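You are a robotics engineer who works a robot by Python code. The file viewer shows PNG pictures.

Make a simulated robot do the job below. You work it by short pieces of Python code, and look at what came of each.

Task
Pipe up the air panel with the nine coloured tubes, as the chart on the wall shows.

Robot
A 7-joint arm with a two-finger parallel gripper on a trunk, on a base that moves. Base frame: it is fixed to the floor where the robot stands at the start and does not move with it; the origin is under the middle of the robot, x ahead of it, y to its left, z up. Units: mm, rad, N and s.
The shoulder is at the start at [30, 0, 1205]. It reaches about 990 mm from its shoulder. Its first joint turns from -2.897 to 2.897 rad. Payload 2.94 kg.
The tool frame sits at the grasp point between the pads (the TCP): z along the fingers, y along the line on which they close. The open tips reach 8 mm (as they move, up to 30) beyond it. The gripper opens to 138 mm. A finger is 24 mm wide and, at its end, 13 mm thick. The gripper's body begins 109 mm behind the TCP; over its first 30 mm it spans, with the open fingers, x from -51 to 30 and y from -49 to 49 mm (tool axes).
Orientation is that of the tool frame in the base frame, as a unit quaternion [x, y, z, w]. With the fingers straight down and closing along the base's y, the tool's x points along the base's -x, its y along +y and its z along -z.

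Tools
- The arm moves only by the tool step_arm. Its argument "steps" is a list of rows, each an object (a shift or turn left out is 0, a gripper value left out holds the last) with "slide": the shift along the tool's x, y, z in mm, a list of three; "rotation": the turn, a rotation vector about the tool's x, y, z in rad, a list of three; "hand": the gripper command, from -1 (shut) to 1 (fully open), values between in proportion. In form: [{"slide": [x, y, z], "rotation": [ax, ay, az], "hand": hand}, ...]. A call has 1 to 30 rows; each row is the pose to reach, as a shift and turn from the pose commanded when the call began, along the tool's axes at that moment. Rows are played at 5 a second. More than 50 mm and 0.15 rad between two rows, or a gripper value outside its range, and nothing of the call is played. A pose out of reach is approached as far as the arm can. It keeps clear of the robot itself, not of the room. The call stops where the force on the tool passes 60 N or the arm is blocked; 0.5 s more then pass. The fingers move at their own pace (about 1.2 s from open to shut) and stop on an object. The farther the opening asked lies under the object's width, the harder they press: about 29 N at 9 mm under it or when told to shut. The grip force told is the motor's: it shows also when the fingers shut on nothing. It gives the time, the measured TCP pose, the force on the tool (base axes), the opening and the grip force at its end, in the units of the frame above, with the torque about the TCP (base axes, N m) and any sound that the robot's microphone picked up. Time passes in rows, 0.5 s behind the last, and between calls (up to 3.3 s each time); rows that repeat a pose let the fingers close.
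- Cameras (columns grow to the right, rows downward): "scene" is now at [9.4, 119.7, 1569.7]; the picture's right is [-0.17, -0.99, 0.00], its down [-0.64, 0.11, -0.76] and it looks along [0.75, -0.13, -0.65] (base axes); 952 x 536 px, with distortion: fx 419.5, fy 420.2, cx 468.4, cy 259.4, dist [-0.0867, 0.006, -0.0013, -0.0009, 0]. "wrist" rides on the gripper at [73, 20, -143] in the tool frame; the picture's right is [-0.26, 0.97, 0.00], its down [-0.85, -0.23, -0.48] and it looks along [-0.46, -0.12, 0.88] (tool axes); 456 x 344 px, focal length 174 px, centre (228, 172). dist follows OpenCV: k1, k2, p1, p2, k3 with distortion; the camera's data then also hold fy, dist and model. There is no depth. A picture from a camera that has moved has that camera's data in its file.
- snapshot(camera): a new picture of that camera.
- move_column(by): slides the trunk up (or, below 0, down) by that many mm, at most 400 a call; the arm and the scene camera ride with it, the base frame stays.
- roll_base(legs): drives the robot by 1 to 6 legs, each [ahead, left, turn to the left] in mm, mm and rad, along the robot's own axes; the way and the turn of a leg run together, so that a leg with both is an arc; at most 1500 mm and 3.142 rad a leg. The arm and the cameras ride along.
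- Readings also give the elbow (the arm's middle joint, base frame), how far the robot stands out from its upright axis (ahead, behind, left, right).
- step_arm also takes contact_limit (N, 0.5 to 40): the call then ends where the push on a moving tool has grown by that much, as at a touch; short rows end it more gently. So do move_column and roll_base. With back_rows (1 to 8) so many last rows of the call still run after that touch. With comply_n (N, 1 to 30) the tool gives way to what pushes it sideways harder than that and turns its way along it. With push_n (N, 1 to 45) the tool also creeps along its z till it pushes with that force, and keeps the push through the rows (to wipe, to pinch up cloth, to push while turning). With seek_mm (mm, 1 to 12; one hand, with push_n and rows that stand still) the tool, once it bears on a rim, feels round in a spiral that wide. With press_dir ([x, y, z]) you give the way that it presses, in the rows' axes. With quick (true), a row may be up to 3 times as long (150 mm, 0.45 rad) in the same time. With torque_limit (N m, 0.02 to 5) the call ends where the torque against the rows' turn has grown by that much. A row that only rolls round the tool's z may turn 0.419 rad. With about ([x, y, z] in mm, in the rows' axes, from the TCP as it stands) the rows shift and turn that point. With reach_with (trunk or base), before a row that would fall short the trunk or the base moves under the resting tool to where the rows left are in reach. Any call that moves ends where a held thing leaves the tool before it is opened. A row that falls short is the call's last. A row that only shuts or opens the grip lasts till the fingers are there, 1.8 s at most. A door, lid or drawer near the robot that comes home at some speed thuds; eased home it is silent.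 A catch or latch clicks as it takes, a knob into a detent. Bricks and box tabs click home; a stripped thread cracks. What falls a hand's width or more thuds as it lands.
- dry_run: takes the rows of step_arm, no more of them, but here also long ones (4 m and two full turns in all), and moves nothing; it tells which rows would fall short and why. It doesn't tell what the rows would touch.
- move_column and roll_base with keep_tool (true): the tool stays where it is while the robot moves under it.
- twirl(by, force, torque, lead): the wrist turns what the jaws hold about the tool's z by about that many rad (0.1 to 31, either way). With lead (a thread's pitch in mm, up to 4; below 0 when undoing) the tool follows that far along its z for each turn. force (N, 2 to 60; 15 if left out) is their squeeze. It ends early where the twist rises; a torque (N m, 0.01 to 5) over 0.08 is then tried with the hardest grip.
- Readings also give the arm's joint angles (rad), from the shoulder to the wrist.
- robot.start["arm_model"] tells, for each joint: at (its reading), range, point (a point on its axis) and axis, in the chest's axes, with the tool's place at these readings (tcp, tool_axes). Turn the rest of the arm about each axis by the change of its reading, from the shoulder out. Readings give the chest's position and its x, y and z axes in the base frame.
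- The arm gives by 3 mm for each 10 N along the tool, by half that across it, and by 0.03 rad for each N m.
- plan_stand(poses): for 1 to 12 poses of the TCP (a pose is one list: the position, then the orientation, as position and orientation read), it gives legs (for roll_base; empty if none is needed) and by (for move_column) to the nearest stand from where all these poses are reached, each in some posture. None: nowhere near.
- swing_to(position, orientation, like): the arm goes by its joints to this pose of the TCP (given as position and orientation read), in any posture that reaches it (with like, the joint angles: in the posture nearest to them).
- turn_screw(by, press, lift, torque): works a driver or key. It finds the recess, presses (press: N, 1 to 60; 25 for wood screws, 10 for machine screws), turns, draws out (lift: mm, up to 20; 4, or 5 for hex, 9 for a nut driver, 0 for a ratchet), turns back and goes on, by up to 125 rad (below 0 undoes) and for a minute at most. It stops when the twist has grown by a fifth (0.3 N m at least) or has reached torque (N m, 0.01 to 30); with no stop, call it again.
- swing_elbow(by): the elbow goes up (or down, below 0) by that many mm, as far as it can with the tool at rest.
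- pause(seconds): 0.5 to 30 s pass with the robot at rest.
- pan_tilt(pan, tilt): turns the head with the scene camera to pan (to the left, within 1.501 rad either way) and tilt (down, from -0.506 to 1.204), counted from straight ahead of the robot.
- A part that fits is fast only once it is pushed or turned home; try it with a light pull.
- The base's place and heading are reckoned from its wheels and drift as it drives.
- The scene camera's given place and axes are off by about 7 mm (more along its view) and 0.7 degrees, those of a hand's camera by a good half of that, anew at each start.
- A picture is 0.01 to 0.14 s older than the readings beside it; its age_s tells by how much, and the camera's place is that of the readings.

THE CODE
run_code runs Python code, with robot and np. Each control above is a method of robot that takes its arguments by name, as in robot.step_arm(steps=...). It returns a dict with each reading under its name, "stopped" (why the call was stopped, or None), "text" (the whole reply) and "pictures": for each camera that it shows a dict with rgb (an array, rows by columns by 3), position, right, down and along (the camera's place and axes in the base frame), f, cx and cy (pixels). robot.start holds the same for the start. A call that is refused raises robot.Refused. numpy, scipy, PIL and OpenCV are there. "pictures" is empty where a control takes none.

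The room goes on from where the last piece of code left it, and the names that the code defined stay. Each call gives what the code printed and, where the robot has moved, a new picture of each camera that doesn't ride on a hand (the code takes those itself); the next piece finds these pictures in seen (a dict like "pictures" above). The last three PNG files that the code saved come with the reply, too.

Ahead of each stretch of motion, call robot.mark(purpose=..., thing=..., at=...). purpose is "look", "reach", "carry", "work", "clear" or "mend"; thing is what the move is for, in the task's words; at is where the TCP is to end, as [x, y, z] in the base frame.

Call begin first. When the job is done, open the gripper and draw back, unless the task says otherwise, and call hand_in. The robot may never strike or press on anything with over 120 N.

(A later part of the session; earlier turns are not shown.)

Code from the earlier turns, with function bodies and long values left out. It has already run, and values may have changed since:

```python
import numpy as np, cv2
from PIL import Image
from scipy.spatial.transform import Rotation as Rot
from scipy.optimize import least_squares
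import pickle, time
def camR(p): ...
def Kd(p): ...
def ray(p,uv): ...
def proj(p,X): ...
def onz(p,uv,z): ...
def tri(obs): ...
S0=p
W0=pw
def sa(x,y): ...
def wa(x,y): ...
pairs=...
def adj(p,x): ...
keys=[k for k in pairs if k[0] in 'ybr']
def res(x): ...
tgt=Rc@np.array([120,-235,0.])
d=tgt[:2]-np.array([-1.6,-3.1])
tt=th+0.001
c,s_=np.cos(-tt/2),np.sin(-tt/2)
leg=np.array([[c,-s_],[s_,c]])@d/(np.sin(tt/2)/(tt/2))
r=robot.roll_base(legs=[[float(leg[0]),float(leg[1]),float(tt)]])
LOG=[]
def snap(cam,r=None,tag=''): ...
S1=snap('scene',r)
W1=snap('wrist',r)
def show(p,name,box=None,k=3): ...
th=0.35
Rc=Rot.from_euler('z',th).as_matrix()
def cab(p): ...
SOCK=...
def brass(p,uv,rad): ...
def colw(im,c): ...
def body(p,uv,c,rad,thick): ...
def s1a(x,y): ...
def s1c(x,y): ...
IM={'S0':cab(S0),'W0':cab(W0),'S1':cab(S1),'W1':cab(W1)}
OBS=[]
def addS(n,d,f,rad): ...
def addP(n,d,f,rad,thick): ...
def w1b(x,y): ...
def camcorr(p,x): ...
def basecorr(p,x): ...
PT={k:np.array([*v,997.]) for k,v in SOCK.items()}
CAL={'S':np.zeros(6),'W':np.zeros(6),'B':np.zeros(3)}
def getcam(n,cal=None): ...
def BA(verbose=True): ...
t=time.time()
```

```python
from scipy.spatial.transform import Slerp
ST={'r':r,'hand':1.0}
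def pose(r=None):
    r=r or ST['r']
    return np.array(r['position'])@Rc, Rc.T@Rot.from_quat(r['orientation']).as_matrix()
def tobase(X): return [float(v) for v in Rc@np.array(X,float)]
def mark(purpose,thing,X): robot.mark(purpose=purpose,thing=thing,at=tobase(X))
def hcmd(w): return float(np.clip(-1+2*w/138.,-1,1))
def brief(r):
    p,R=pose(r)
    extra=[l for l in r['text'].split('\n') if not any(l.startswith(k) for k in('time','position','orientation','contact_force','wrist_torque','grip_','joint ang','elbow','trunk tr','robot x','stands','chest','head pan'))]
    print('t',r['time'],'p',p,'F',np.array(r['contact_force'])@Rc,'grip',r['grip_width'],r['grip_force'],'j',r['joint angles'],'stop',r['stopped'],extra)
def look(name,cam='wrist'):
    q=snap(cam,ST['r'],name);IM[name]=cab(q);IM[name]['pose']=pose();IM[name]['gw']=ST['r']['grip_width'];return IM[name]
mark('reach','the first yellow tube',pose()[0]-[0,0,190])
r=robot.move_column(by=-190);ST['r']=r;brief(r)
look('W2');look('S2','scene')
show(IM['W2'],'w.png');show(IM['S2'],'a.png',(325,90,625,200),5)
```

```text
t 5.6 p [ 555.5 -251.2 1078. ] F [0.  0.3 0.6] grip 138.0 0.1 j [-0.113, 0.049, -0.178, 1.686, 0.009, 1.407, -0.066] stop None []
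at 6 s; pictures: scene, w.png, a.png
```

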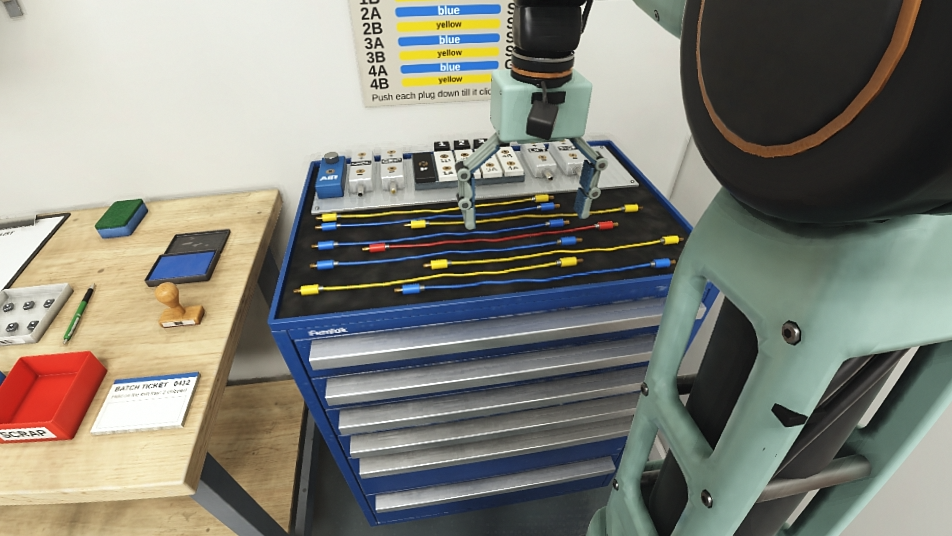

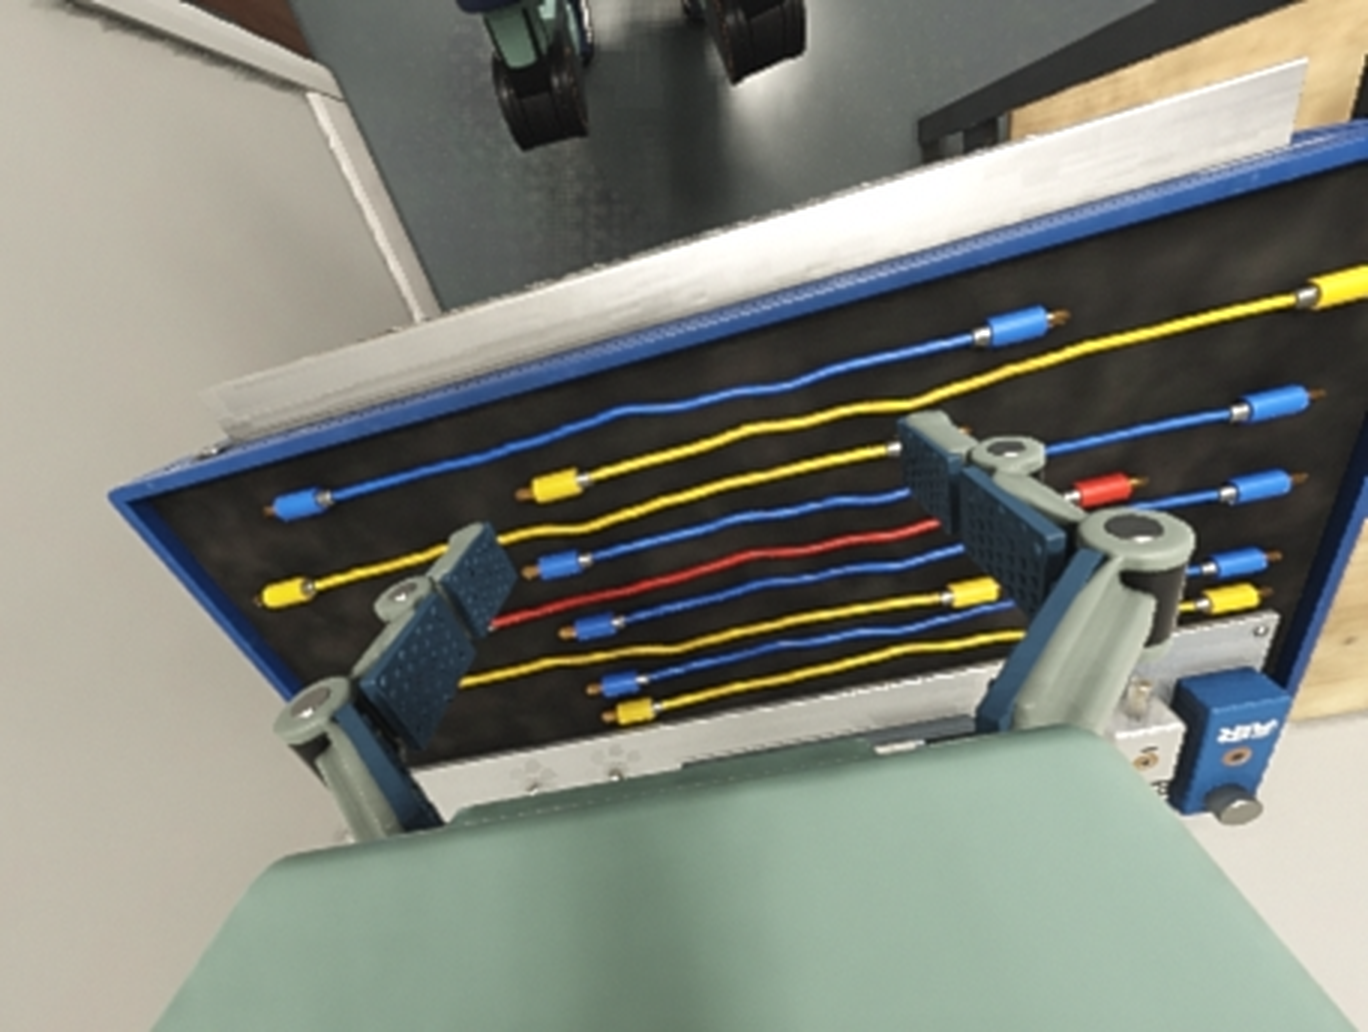

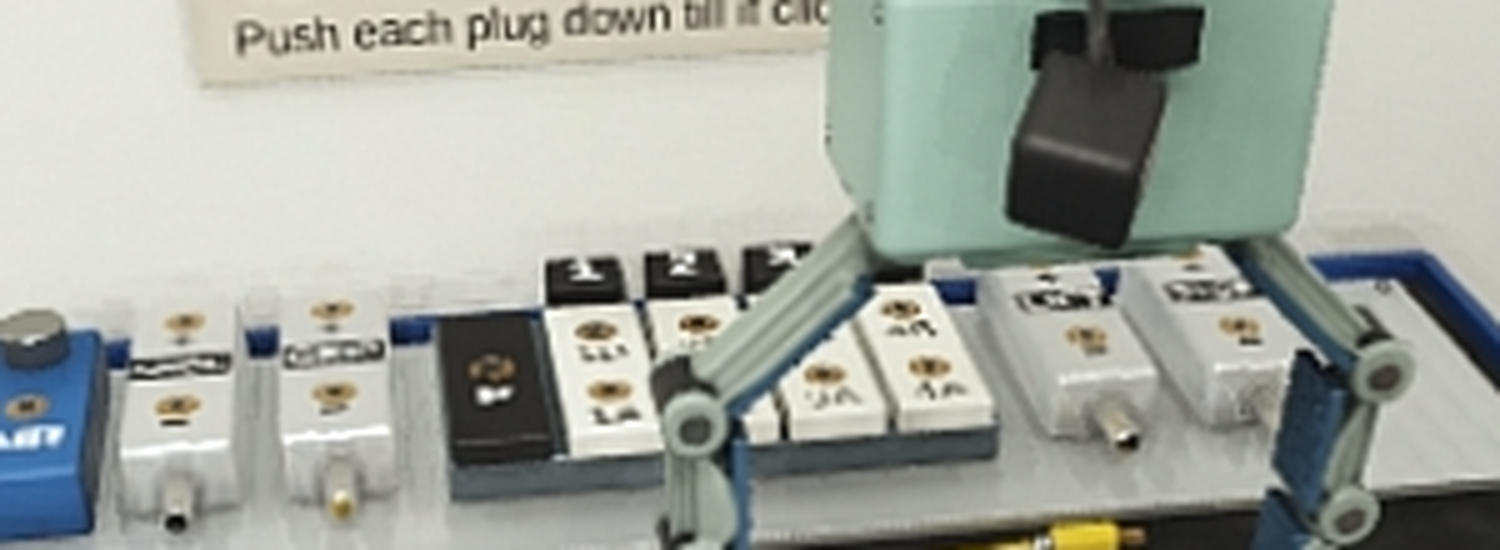

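```python
def auto(n,names,tol=4,out=None):
    p=getcam(n);got=[]
    global OBS
    OBS=[o for o in OBS if not(o[0]==n and o[1] in names)]
    for k in names:
        X=PT[k];dz=(X-p['position'])@camR(p)[:,2]
        if dz<30:continue
        uv=proj(p,X)[0];sc=p['f']/dz
        H,Wd=p['rgb'].shape[:2]
        if k in SOCK:
            u2=brass(p,uv,max(4,9*sc))
        else:
            rad=max(10,22*sc)
            if not(rad<uv[0]<Wd-rad-1 and rad<uv[1]<H-rad-1):continue
            u2=body(p,uv,k[0],rad,8*sc)
        if u2 is not None and np.linalg.norm(u2-uv)<tol: OBS.append((n,k,u2));got.append((k,(u2-uv).round(1).tolist()))
    print(n,got)
auto('W2','b9L b9R y8R y7R b6L b6R r5L b4L b4R y3L b2L b2R y1L y1R AIR'.split())
auto('S2','b9L b9R y8L y8R y7L y7R b6L b6R r5L r5R b4L b4R y3L y3R b2L b2R y1L y1R AIR SHOE- SHOE+ GRIP- GRIP+ P 1A 1B 3A 4A 4B LIFT- STOP-'.split())
D,E=BA()
ALPHA=np.radians(45)
def Rpick(phi,al=None):
    # phi: heading of the plug's stem in the cabinet frame
    al=ALPHA if al is None else al
    d=np.array([np.cos(phi),np.sin(phi),0]);up=np.array([0,0,1.])
    z=np.cos(al)*d-np.sin(al)*up;x=np.sin(al)*d+np.cos(al)*up
    return np.array([x,np.cross(z,x),z]).T
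def Rins(psi,al=None):
    # psi: heading in which the fingers point
    al=ALPHA if al is None else al
    f=np.array([np.cos(psi),np.sin(psi),0]);dn=np.array([0,0,-1.])
    z=np.cos(al)*dn+np.sin(al)*f;x=np.sin(al)*dn-np.cos(al)*f
    return np.array([x,np.cross(z,x),z]).T
from scipy.interpolate import PchipInterpolator, CubicSpline
def path(wps,v=40.,wv=0.135,start=None,ease=True):
    # wps: list of (p,R); smooth path sampled into poses
    p0,R0=start or pose()
    P=[p0]+[np.array(w[0],float) for w in wps];Rs=Rot.from_matrix([R0]+[w[1] for w in wps])
    L=[0]
    for i in range(len(wps)):
        L.append(L[-1]+max(np.linalg.norm(P[i+1]-P[i])/v,(Rs[i].inv()*Rs[i+1]).magnitude()/wv,1e-3))
    L=np.array(L);fp=PchipInterpolator(L,np.array(P)) if len(L)>2 else (lambda s:P[0]+np.outer(s/L[-1],P[1]-P[0]))
    sl=Slerp(L,Rs);n=max(1,int(np.ceil(L[-1])))
    while True:
        sp=np.ones(n)
        if ease and n>=4: sp[0]=.55;sp[-1]=.4;sp[-2]=.8
        s=np.clip(np.cumsum(sp)/sp.sum()*L[-1],0,L[-1])
        Q=np.vstack([p0,fp(s)]);RR=sl(np.r_[0,s])
        if np.linalg.norm(np.diff(Q,axis=0),axis=1).max()<min(48,v*1.25) and (RR[:-1].inv()*RR[1:]).magnitude().max()<min(.147,wv*1.15):break
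        n+=1
    return [(Q[i+1],RR[i+1].as_matrix()) for i in range(n)]
def mkrows(ps,hand=None,start=None):
    p0,R0=start or pose();rows=[]
    for i,(p_,R_) in enumerate(ps):
        row={'slide':[float(v) for v in R0.T@(p_-p0)],'rotation':[float(v) for v in Rot.from_matrix(R0.T@R_).as_rotvec()]}
        h=hand[i] if isinstance(hand,(list,tuple)) else hand
        if h is not None: row['hand']=hcmd(h)
        rows.append(row)
    return rows
def play(ps,hand=None,quiet=False,**kw):
    for i in range(0,len(ps),30):
        h=hand[i:i+30] if isinstance(hand,(list,tuple)) else hand
        r=robot.step_arm(steps=mkrows(ps[i:i+30],h),**kw);ST['r']=r
        if not quiet: brief(r)
        if r['stopped']:break
    return r
def go(wps,hand=None,v=40.,wv=.135,**kw): return play(path(wps,v,wv),hand,**kw)
def dry(wps,start=None):
    print(robot.dry_run(steps=mkrows(wps))['text'])
Rg=Rpick(np.pi/2)
pre=PT['y1L']+[0,-5,55]-Rg[:,2]*25
dry([((pose()[0]+pre)/2+[0,0,20],Rot.from_matrix([pose()[1],Rg]).mean().as_matrix()),(pre,Rg)])
```

```text
W2 [('b9L', [1.0, -0.8]), ('b9R', [0.6, -1.0]), ('y8R', [0.7, -1.0]), ('y7R', [0.5, -1.1]), ('b6L', [0.9, -1.1]), ('b6R', [0.6, -1.0]), ('r5L', [0.5, -0.9]), ('b4L', [0.7, -1.0]), ('b4R', [0.6, -0.9]), ('y3L', [0.4, -1.0]), ('b2L', [0.7, -1.0]), ('b2R', [0.2, -0.9]), ('y1L', [0.4, -0.9]), ('y1R', [0.3, -0.9]), ('AIR', [0.4, -0.7])]
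S2 [('b9L', [-0.6, 1.0]), ('b9R', [-0.5, 0.6]), ('y8L', [-0.2, 1.2]), ('y8R', [-0.8, 0.8]), ('y7L', [-0.4, 1.0]), ('y7R', [-0.4, 0.6]), ('b6L', [-0.2, 1.1]), ('b6R', [-0.6, 0.7]), ('r5L', [-0.1, 1.3]), ('r5R', [-0.5, 0.6]), ('b4L', [-0.2, 1.1]), ('b4R', [-0.4, 0.6]), ('y3L', [-0.2, 1.2]), ('y3R', [-0.8, 0.6]), ('b2L', [-0.3, 1.1]), ('b2R', [-0.4, 0.6]), ('y1L', [-0.2, 1.0]), ('y1R', [-0.7, 0.6]), ('AIR', [-0.0, 0.8]), ('SHOE-', [-0.2, 0.9]), ('SHOE+', [-0.1, 0.8]), ('GRIP-', [-0.1, 0.8]), ('GRIP+', [-0.2, 0.6]), ('P', [1.2, 0.7]), ('1A', [-0.6, 0.5]), ('1B', [-0.2, 0.7]), ('3A', [-0.4, 0.6]), ('4A', [-0.7, 0.5]), ('4B', [-0.5, 0.5]), ('LIFT-', [-0.5, 0.5]), ('STOP-', [-0.7, 0.4])]
S [-3.4  0.8 -1.7] [-2.  -2.6 -5.4] W [-1.1  0.4  0.4] [ 0.3 -4.8 -1.1] sdW [2.9 2.6 2.7] [2.2 2.8 4.1] B [0.2 5.6 1. ]
{'S0': 0.08, 'W0': 0.11, 'S1': 0.09, 'W1': 0.13, 'W2': 0.09, 'S2': 0.19}
AIR [874.6  41.6 988.7] [3.6 3.8 3.1]
SHOE- [865.7 -16.2 988.6] [3.5 3.7 3.1]
SHOE+ [935.9 -16.5 988.6] [3.7 3.9 3.1]
GRIP- [865.5 -76.5 988.6] [3.4 3.7 3.1]
GRIP+ [936.1 -76.4 988.6] [3.7 3.9 3.1]
P [ 873.6 -137.   989.1] [3.8 3.7 3.3]
1A [ 849.7 -180.8  988.3] [3.4 3.6 3.1]
1B [ 899.6 -181.1  988.3] [3.5 3.8 3.1]
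2A [ 850.1 -222.9  988.3] [3.4 3.6 3.1]
2B [ 898.7 -223.   988.3] [3.7 3.8 3.1]
3A [ 850.  -264.7  988.3] [3.4 3.6 3.1]
3B [ 900.  -265.3  988.3] [3.6 3.8 3.1]
4A [ 850.2 -306.8  988.3] [3.5 3.7 3.1]
4B [ 899.9 -307.2  988.3] [3.6 3.8 3.1]
LIFT- [ 866.  -375.7  988.6] [3.5 3.8 3.1]
LIFT+ [ 936.2 -375.6  988.6] [3.8 4.  3.1]
STOP- [ 866.  -440.6  988.6] [3.6 3.9 3.1]
STOP+ [ 936.8 -440.3  988.6] [3.9 4.1 3.1]
y1L [759.2  38.2 962.5] [3.4 3.5 3. ]
y1R [ 760.4 -346.8  962.5] [3.3 3.5 3. ]
b2L [731.2  35.7 962.5] [3.3 3.4 3. ]
b2R [ 731.7 -347.8  962.5] [3.2 3.4 3. ]
y3L [ 713.6 -114.4  962.5] [3.1 3.3 3. ]
y3R [ 704.5 -499.2  962.5] [3.4 3.6 3. ]
b4L [679.7  35.9 962.6] [3.2 3.3 3. ]
b4R [ 680.3 -348.   962.5] [3.1 3.3 3. ]
r5L [660.6 -45.8 962.5] [3.  3.2 3. ]
r5R [ 661.3 -431.1  962.5] [3.2 3.4 3. ]
b6L [631.4  32.1 962.6] [3.1 3.3 3. ]
b6R [ 630.3 -352.1  962.5] [3.  3.2 3. ]
y7L [ 606.4 -138.7  962.5] [2.9 3.1 3. ]
y7R [ 606.5 -524.3  962.5] [3.3 3.4 3. ]
y8L [579.9  49.7 962.6] [3.1 3.2 3. ]
y8R [ 581.3 -335.4  962.5] [2.9 3.1 3. ]
b9L [559.5 -94.2 962.5] [2.9 3.1 3. ]
b9R [ 554.7 -479.2  962.5] [3.1 3.3 3. ]
every row is in reach
at 6 s; pictures: scene
```

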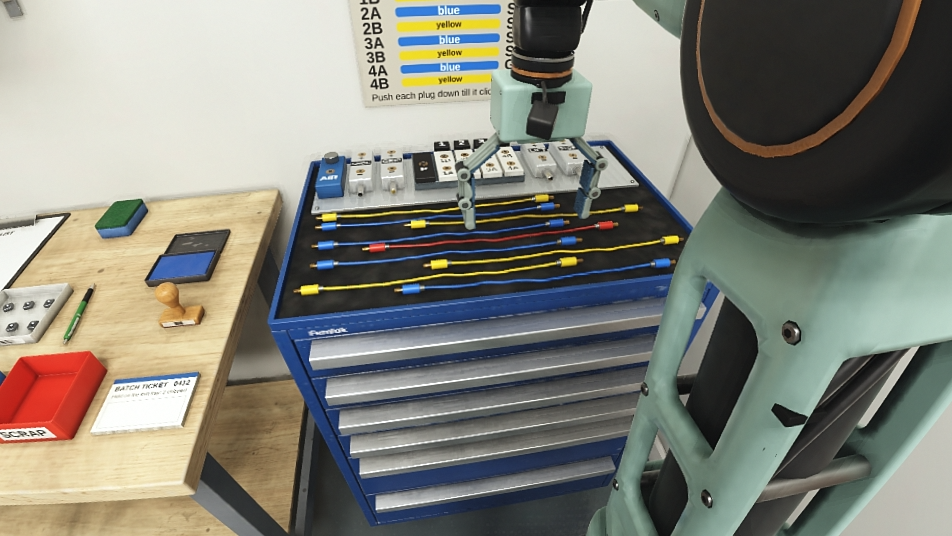

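```python
mark('reach','left plug of the rear yellow tube',PT['y1L']+[0,-20,22])
sl=Slerp([0,1],Rot.from_matrix([pose()[1],Rg]))
go([(np.array([715,-120,1065.]),sl(.8).as_matrix())],hand=23)
look('W3')
go([(pre,Rg)],hand=23)
look('W4');look('S4','scene')
show(IM['W3'],'a.png');show(IM['W4'],'b.png');show(IM['S4'],'c.png',(290,90,490,240),6)
```

```text
t 8.3 p [ 714.1 -120.6 1063.7] F [ 0.   0.6 -0.2] grip 23.5 0.0 j [-0.017, 0.639, -0.209, 1.052, 0.744, 1.681, 1.077] stop None ["joints allow a turn about the tool's z of: [1.92, -4.363]"]
t 9.7 p [ 759.7   15.6 1036.4] F [ 0.4 -0.1 -0.4] grip 23.5 0.0 j [-0.169, 0.714, -0.161, 1.065, 0.901, 1.41, 1.445] stop None ["joints allow a turn about the tool's z of: [1.571, -5.236]"]
at 10 s; pictures: scene, a.png, b.png, c.png
```

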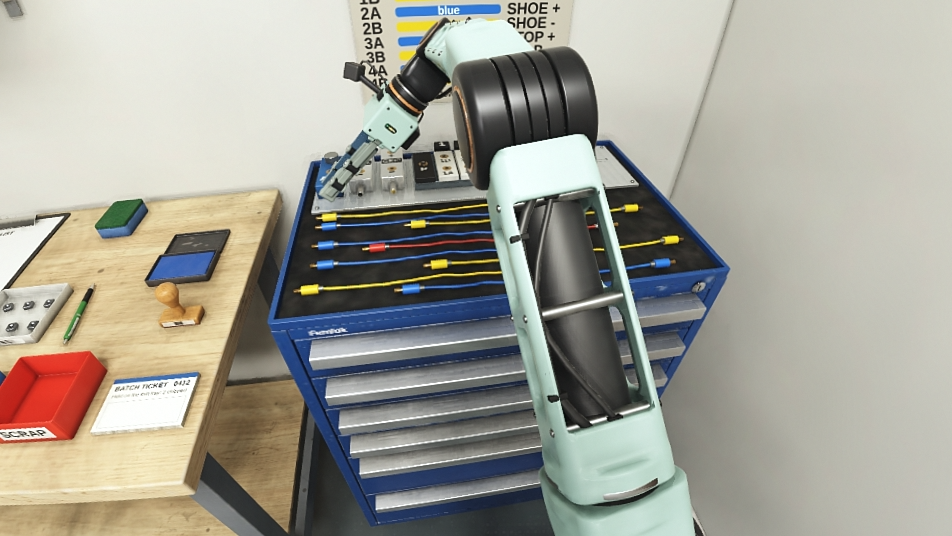

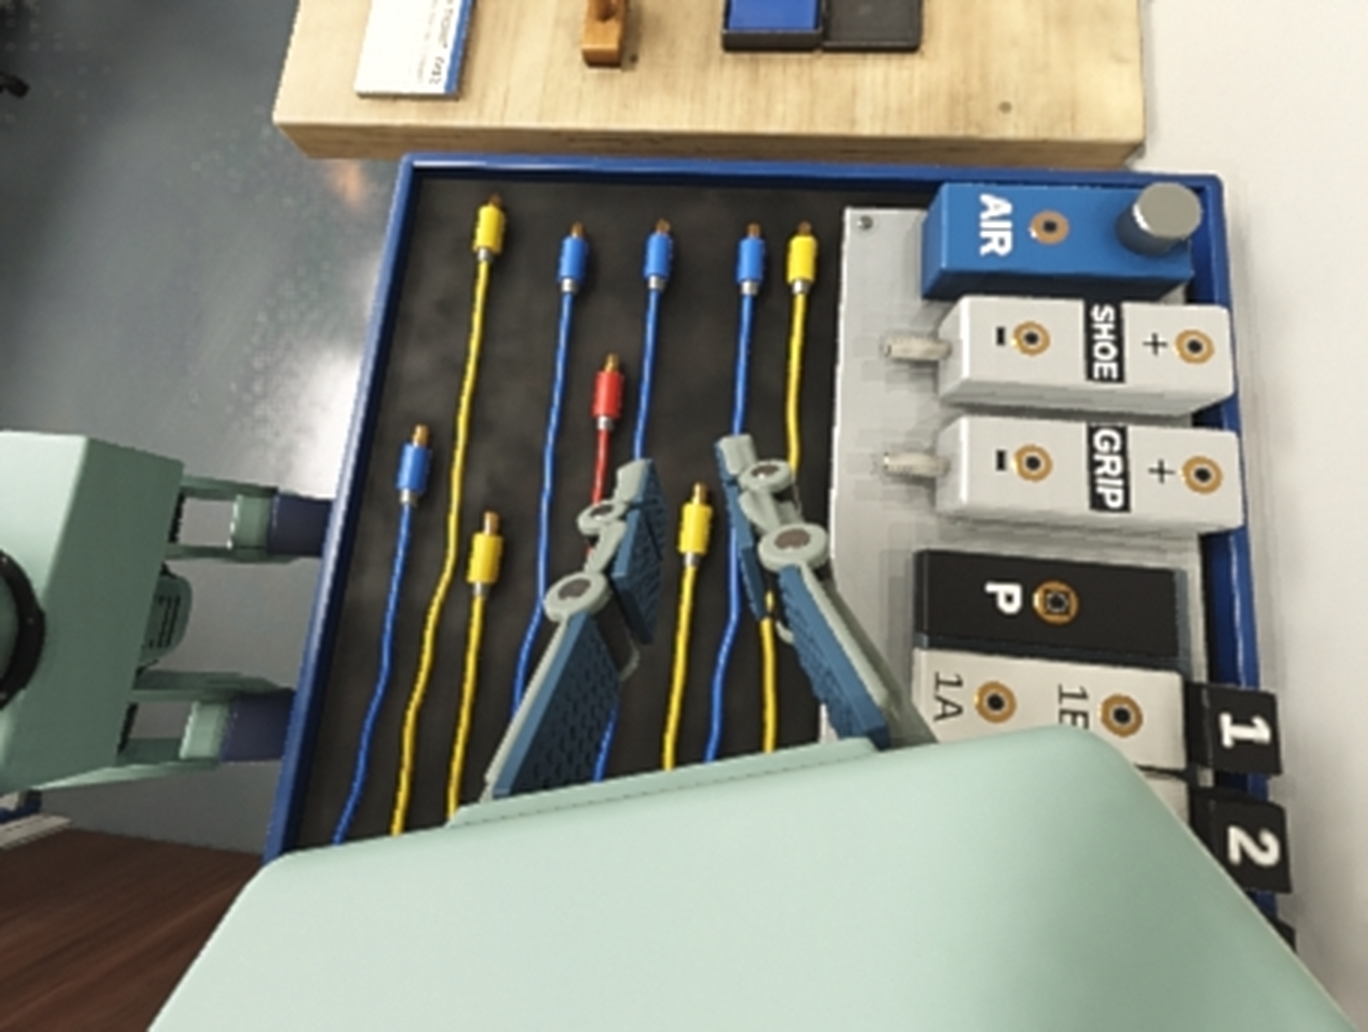

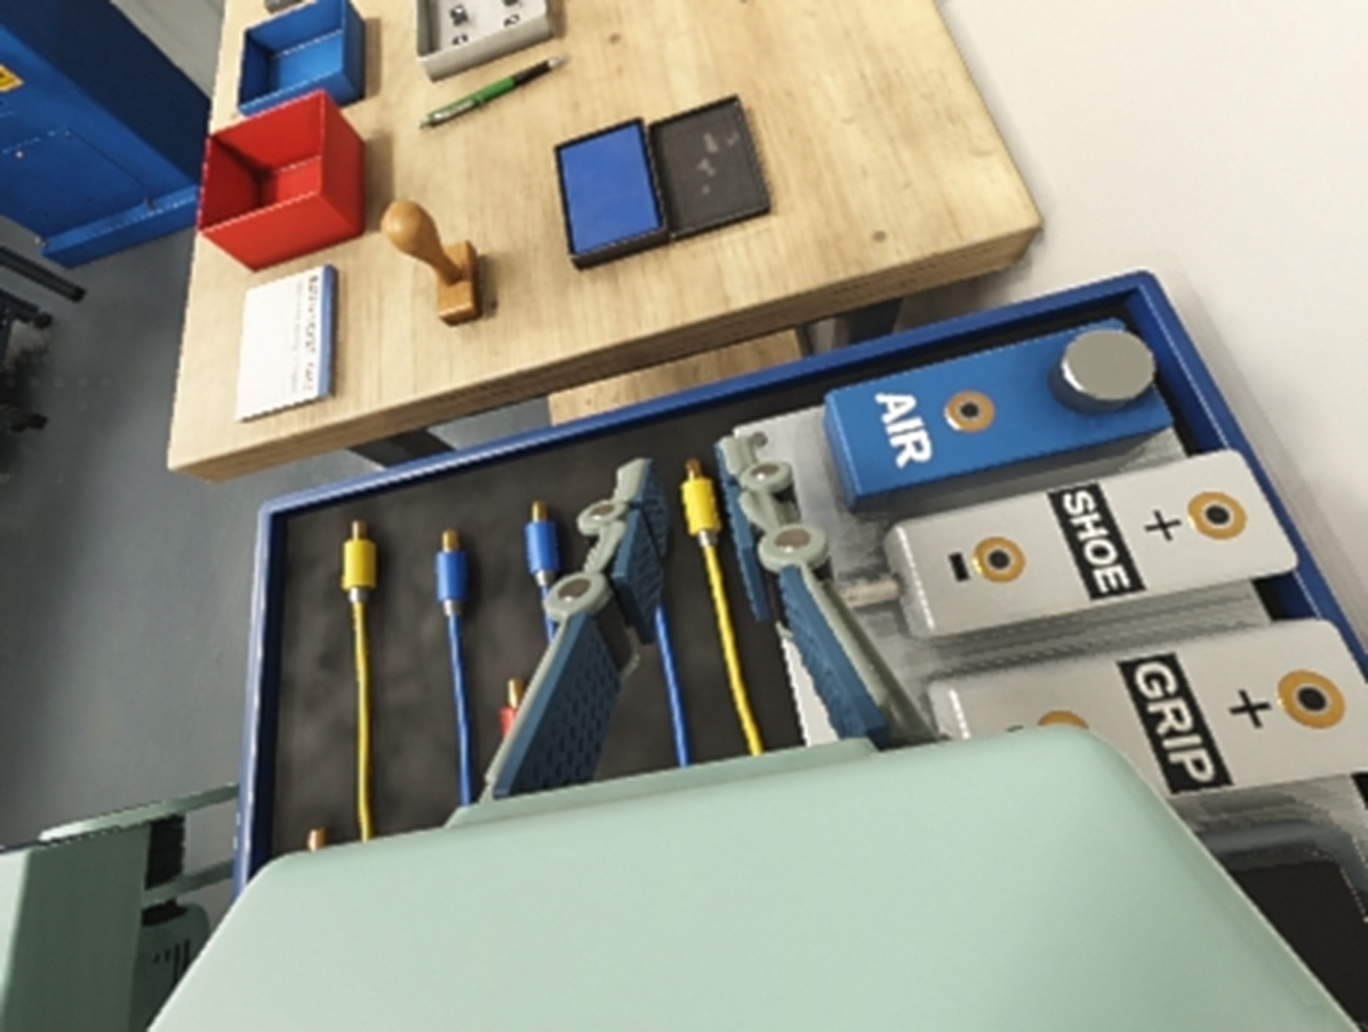

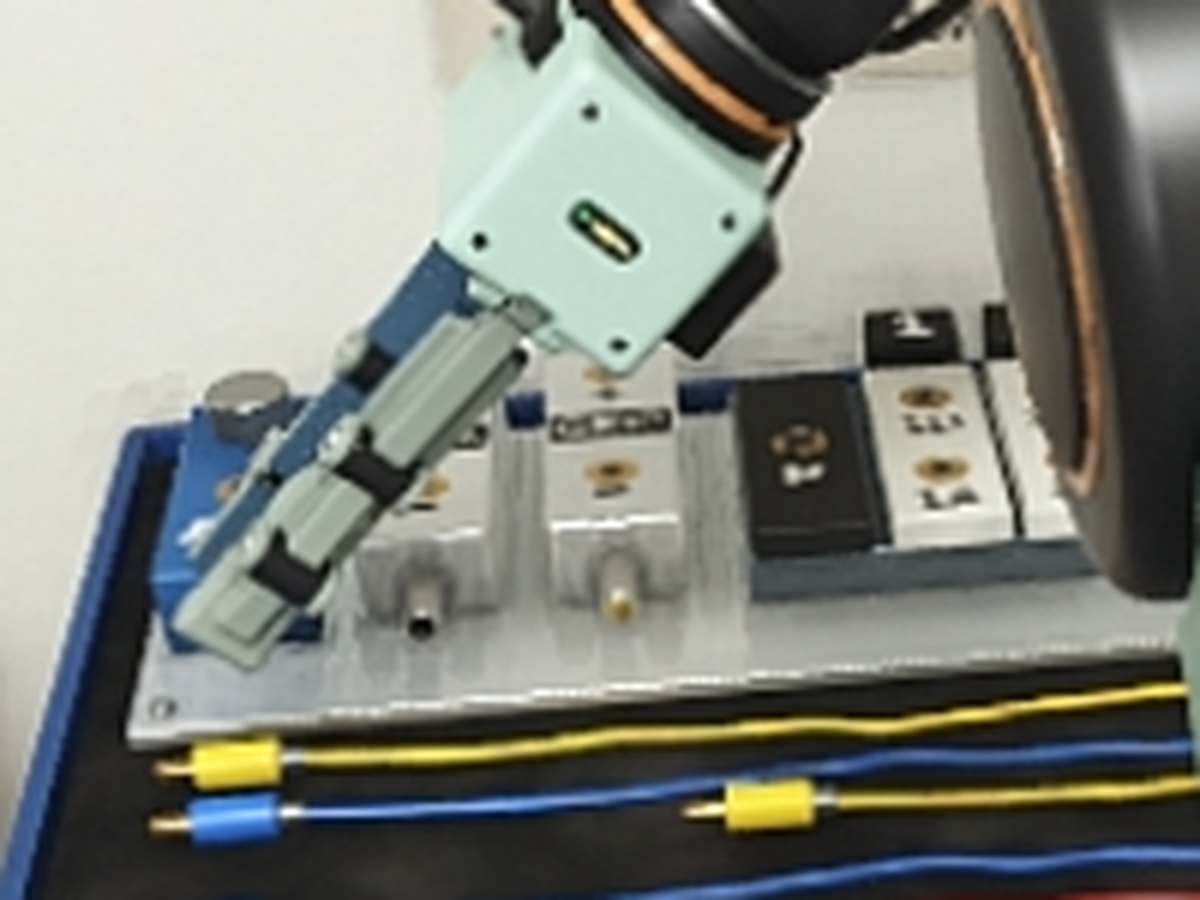

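```python
_brass0=brass
def brass(p,uv,rad):
    u=_brass0(p,uv,rad)
    if u is None or rad<6: return u
    k=6;x0,y0=int(round(u[0])),int(round(u[1]));n=int(rad+2)
    t=p['rgb'][y0-n:y0+n+1,x0-n:x0+n+1].astype(float)
    if t.shape[:2]!=(2*n+1,2*n+1):return None
    w=cv2.resize(t[...,0]-t[...,2],None,fx=k,fy=k,interpolation=cv2.INTER_CUBIC)
    bg=np.median(np.r_[w[0],w[-1],w[:,0],w[:,-1]]);hi=np.percentile(w,90)
    m=(w>bg+0.45*(hi-bg)).astype(np.uint8)
    yy,xx=np.mgrid[:m.shape[0],:m.shape[1]];c=(u-[x0-n,y0-n]+.5)*k-.5
    m[np.hypot(xx-c[0],yy-c[1])>(rad+1)*k]=0
    pts=cv2.findNonZero(m)
    if pts is None:return None
    h=cv2.convexHull(pts);M=cv2.moments(h)
    if M['m00']<10:return None
    return (np.array([M['m10'],M['m01']])/M['m00']+.5)/k-.5+[x0-n,y0-n]
auto('W3','b9L y8L y7L b6L r5L b4L y3L b2L y1L AIR SHOE- SHOE+ GRIP- GRIP+ P 1A 1B'.split(),tol=6)
auto('W4','y8L b6L y1L AIR SHOE- SHOE+ GRIP+'.split(),tol=7)
D,E=BA();print(E[:,:3],E[:,3:]*1000)
def grid(p,name,box,k=10,pts=None,step=5):
    im=np.array(Image.fromarray(p['rgb']).crop(box).resize(((box[2]-box[0])*k,(box[3]-box[1])*k),Image.BICUBIC))
    for x in range(box[0]-box[0]%step+step,box[2],step):
        X=int((x-box[0]+.5)*k);cv2.line(im,(X,0),(X,8),(255,0,255),1)
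        if x%(2*step)==0:cv2.putText(im,str(x),(X-14,22),0,.45,(255,0,255),1)
    for y in range(box[1]-box[1]%step+step,box[3],step):
        Y=int((y-box[1]+.5)*k);cv2.line(im,(0,Y),(8,Y),(255,0,255),1)
        if y%(2*step)==0:cv2.putText(im,str(y),(10,Y+5),0,.45,(255,0,255),1)
    for pl,c in (pts or []):
        q=np.round((np.atleast_2d(pl)-box[:2]+.5)*k-.5).astype(np.int32)
        if len(q)==1: cv2.drawMarker(im,tuple(int(v) for v in q[0]),c,cv2.MARKER_CROSS,12,1)
        else: cv2.polylines(im,[q],False,c,1,cv2.LINE_AA)
    if name:Image.fromarray(im).save(name)
    return im
def padlines(p,gw,tipz=29,ps=None):
    P0,R0=ps or IM_pose(p);out=[]
    for s in(-1,1):
        L=np.array([[12,s*gw/2,tipz-28],[12,s*gw/2,tipz],[-12,s*gw/2,tipz],[-12,s*gw/2,tipz-28]])
        out.append((proj(p,P0+L@R0.T),(255,0,0)))
        L=np.array([[12,s*gw/2,tipz],[12,s*(gw/2+13),tipz]]);out.append((proj(p,P0+L@R0.T),(0,255,0)))
    return out
def IM_pose(p):return p['pose']
def cyl(p,c,d,r,s0,s1,col):
    v=p['position']-c;n=np.cross(d,v);n/=np.linalg.norm(n);m=np.cross(d,n);a=np.linspace(0,2*np.pi,33)
    ring=r*(np.outer(np.cos(a),n)+np.outer(np.sin(a),m))
    Pp=proj(p,np.vstack([c+d*s0+ring,c+d*s1+ring]));h=cv2.convexHull((Pp*100).astype(np.int32))[:,0]/100.
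    return (np.vstack([h,h[:1]]),col)
c=getcam('W4');dd=np.array([0,1.,0])
grid(c,'a.png',(180,135,290,225),12,padlines(c,23.5)+[cyl(c,PT['y1L'],dd,7,-12,12,(0,0,255)),cyl(c,PT['y1L'],dd,3,12,24,(0,255,255))])
c=getcam('S4');grid(c,'b.png',(305,165,375,235),14,padlines(c,23.5)+[cyl(c,PT['y1L'],dd,7,-12,12,(0,0,255)),cyl(c,PT['y1L'],dd,3,12,24,(0,255,255))])
c=getcam('W4');grid(c,'c.png',(100,155,200,215),12,sum([[cyl(c,PT[k],dd,7,-12,12,(255,0,0)),cyl(c,PT[k],dd,3,12,24,(0,255,255))] for k in('y8L','b6L','b4L')],[]))
```

```text
W3 [('b9L', [-1.3, 0.1]), ('y8L', [-1.2, 0.4]), ('y7L', [-1.6, -0.4]), ('b6L', [-1.4, 0.1]), ('r5L', [-1.6, -0.1]), ('b4L', [-1.9, 0.0]), ('y3L', [-1.9, -0.7]), ('b2L', [-2.1, -0.2]), ('y1L', [-2.4, -0.1]), ('AIR', [-4.4, 0.5]), ('SHOE-', [-4.5, 0.0]), ('SHOE+', [-4.5, -0.3]), ('GRIP-', [-4.4, -0.7]), ('GRIP+', [-4.6, -0.8]), ('P', [-3.5, -0.3]), ('1A', [-4.4, -1.0]), ('1B', [-4.7, -1.2])]
W4 [('y8L', [-0.8, -0.9]), ('b6L', [-1.3, -1.0]), ('y1L', [-3.3, -1.3])]
S [-6.7  2.7 -4.9] [-2.  -2.  -5.2] W [ 1.3 -1.9 -1.2] [ 0.3 -4.9 -0.8] sdW [1.6 1.2 2.8] [1.8 1.8 2.8] B [-1.2  5.9  0.4]
{'S0': 0.11, 'W0': 0.11, 'S1': 0.1, 'W1': 0.13, 'W2': 0.11, 'S2': 0.17, 'W3': 0.14, 'W4': 0.22}
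AIR [872.6  45.  988.3] [1.6 1.7 2.9]
SHOE- [863.5 -12.7 988.3] [1.5 1.6 2.9]
SHOE+ [934.4 -13.  988.2] [1.6 1.7 2.9]
GRIP- [863.6 -72.9 988.3] [1.4 1.5 2.9]
GRIP+ [934.7 -72.9 988.3] [1.6 1.6 2.9]
P [ 873.8 -134.2  987.5] [1.6 1.4 3. ]
1A [ 848.1 -177.8  987.7] [1.4 1.3 2.9]
1B [ 898.3 -178.   987.7] [1.6 1.4 2.9]
2A [ 848.7 -219.8  987.7] [1.6 1.4 2.9]
2B [ 897.5 -219.9  987.7] [1.9 1.5 2.9]
3A [ 848.6 -261.7  987.7] [1.7 1.3 2.9]
3B [ 898.7 -262.4  987.7] [1.8 1.4 2.9]
4A [ 848.8 -303.9  987.7] [1.7 1.4 2.9]
4B [ 898.5 -304.3  987.7] [1.8 1.4 2.9]
LIFT- [ 864.2 -372.9  988.3] [1.8 1.4 2.9]
LIFT+ [ 934.6 -372.8  988.3] [2.1 1.5 2.9]
STOP- [ 864.2 -437.9  988.3] [1.9 1.4 2.9]
STOP+ [ 935.2 -437.6  988.2] [2.2 1.6 2.9]
y1L [758.   42.3 961.5] [1.4 1.6 2.8]
y1R [ 759.2 -344.1  961.4] [1.5 1.3 2.8]
b2L [730.1  39.7 961.5] [1.4 1.6 2.8]
b2R [ 730.5 -345.2  961.4] [1.5 1.3 2.8]
y3L [ 712.6 -110.9  961.4] [1.3 1.3 2.8]
y3R [ 703.1 -497.1  961.4] [1.8 1.5 2.8]
b4L [678.5  39.9 961.5] [1.4 1.5 2.8]
b4R [ 678.8 -345.3  961.4] [1.4 1.3 2.8]
r5L [659.4 -42.1 961.3] [1.3 1.4 2.8]
r5R [ 659.8 -428.7  961.4] [1.6 1.4 2.8]
b6L [630.1  36.2 961.5] [1.4 1.5 2.8]
b6R [ 628.8 -349.4  961.4] [1.4 1.4 2.8]
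y7L [ 604.8 -135.4  961.4] [1.3 1.4 2.8]
y7R [ 604.7 -522.2  961.4] [1.7 1.6 2.8]
y8L [578.5  53.8 961.4] [1.4 1.6 2.8]
y8R [ 579.6 -332.6  961.4] [1.4 1.4 2.8]
b9L [557.9 -90.7 961.4] [1.3 1.4 2.8]
b9R [ 552.8 -476.9  961.4] [1.6 1.6 2.8]
[[-0.   0.1 -0.1]
 [-0.   0.1  0.1]
 [-0.1 -0.1  0.1]
 [ 0.2 -0.2 -0.7]
 [-0.1  0.1  0.6]
 [ 0.1  0.  -0. ]
 [ 0.  -0.2 -0. ]
 [-0.   0.2 -0.1]] [[ 0.3  0.4 -0.9]
 [-0.1 -0.2  0.1]
 [-0.1 -0.3 -0. ]
 [ 0.8  0.6  0. ]
 [-0.5 -0.5 -0.3]
 [-0.3 -0.1  0.7]
 [ 0.2  0.1 -0. ]
 [-0.3 -0.2  0.2]]
at 10 s; pictures: a.png, b.png, c.png
```

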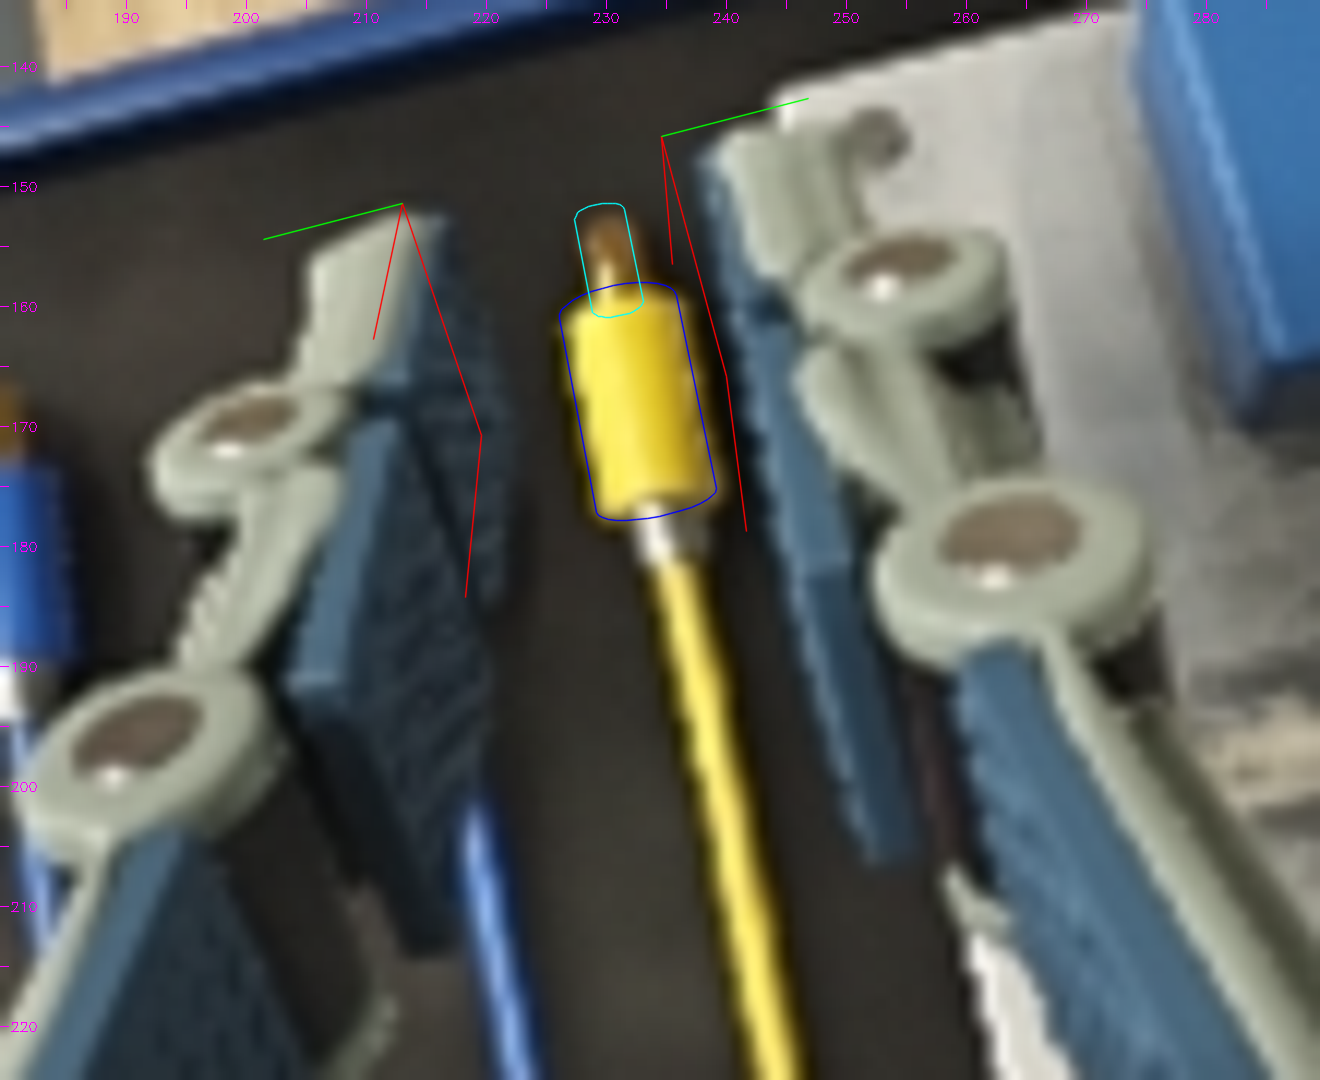

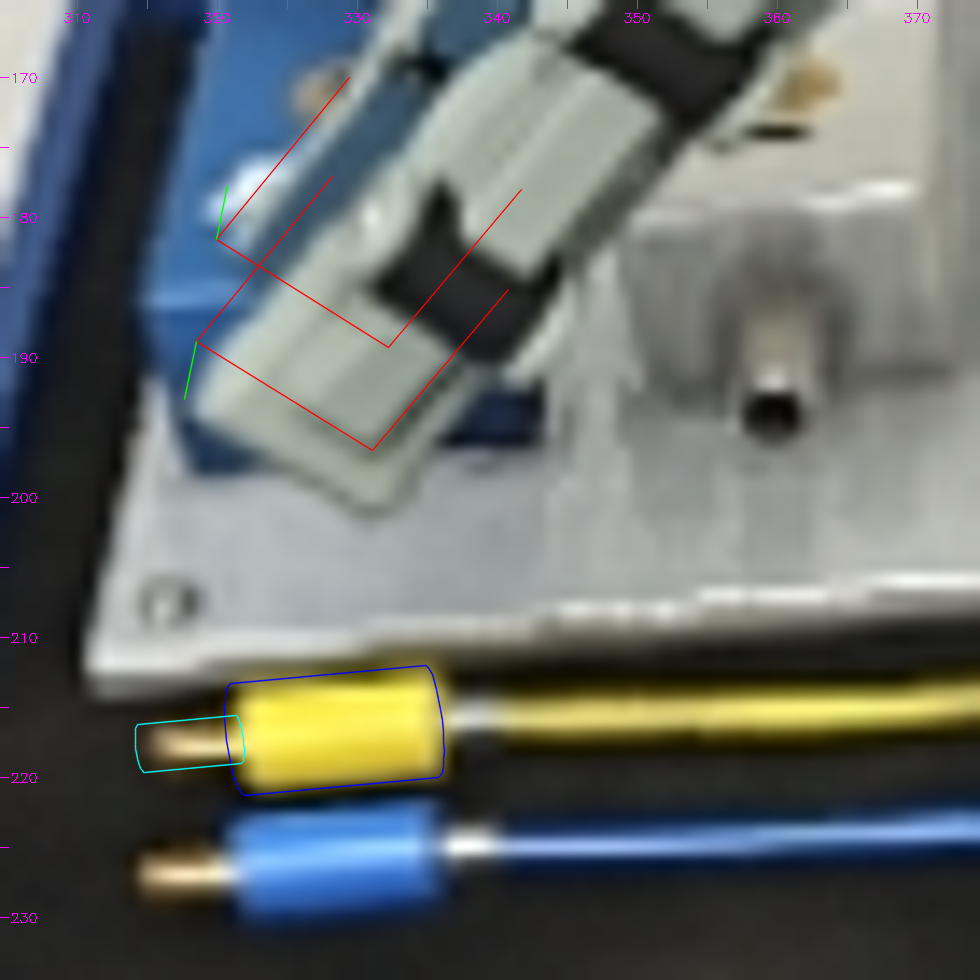

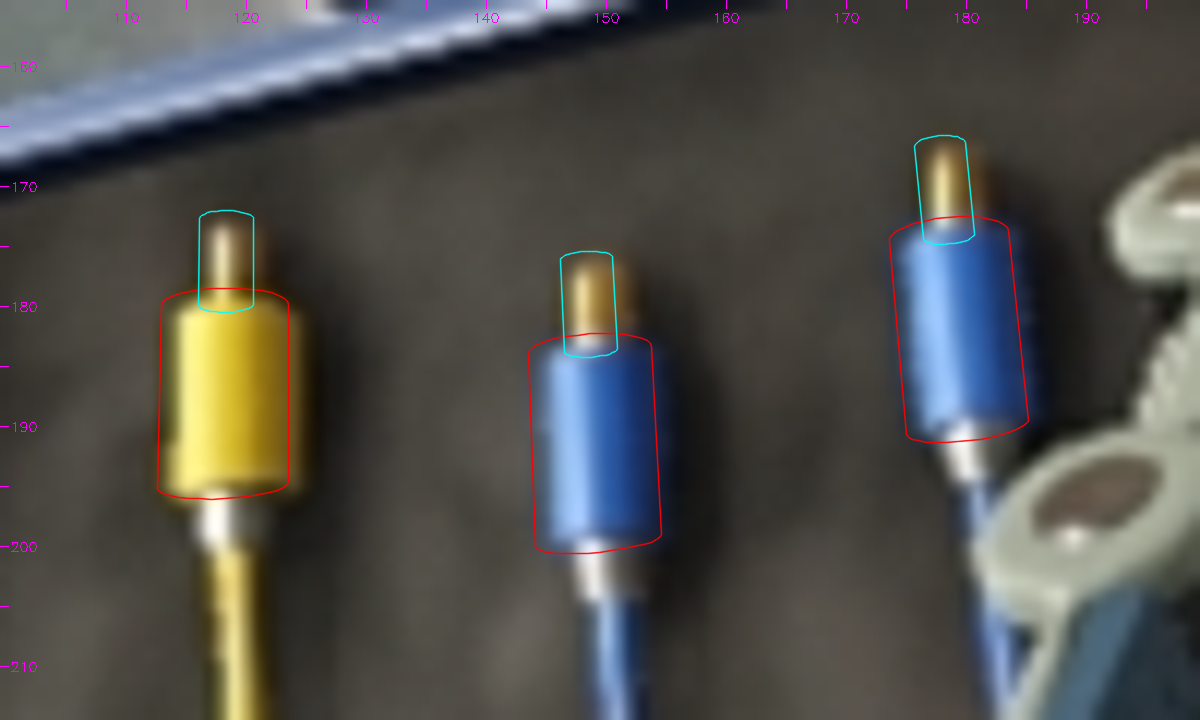

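```python
c=getcam('W0');c['pose']=(np.array(robot.start['position'])@Rc,Rc.T@Rot.from_quat(robot.start['orientation']).as_matrix())
c=getcam('W2')
a1=grid(c,None,(135,165,185,220),14,padlines(c,138,8));a2=grid(c,None,(290,130,340,185),14,padlines(c,138,8))
Image.fromarray(np.hstack([a1,a2])).save('a.png')
c=getcam('W3');c2=dict(c);c2['rgb']=(255*(c['rgb']/255.)**.6).astype(np.uint8)
grid(c2,'b.png',(185,138,265,200),16)
c=getcam('S2');grid(c,'c.png',(450,180,610,240),9,padlines(c,138,8))
```

```text
at 10 s; pictures: a.png, b.png, c.png
```

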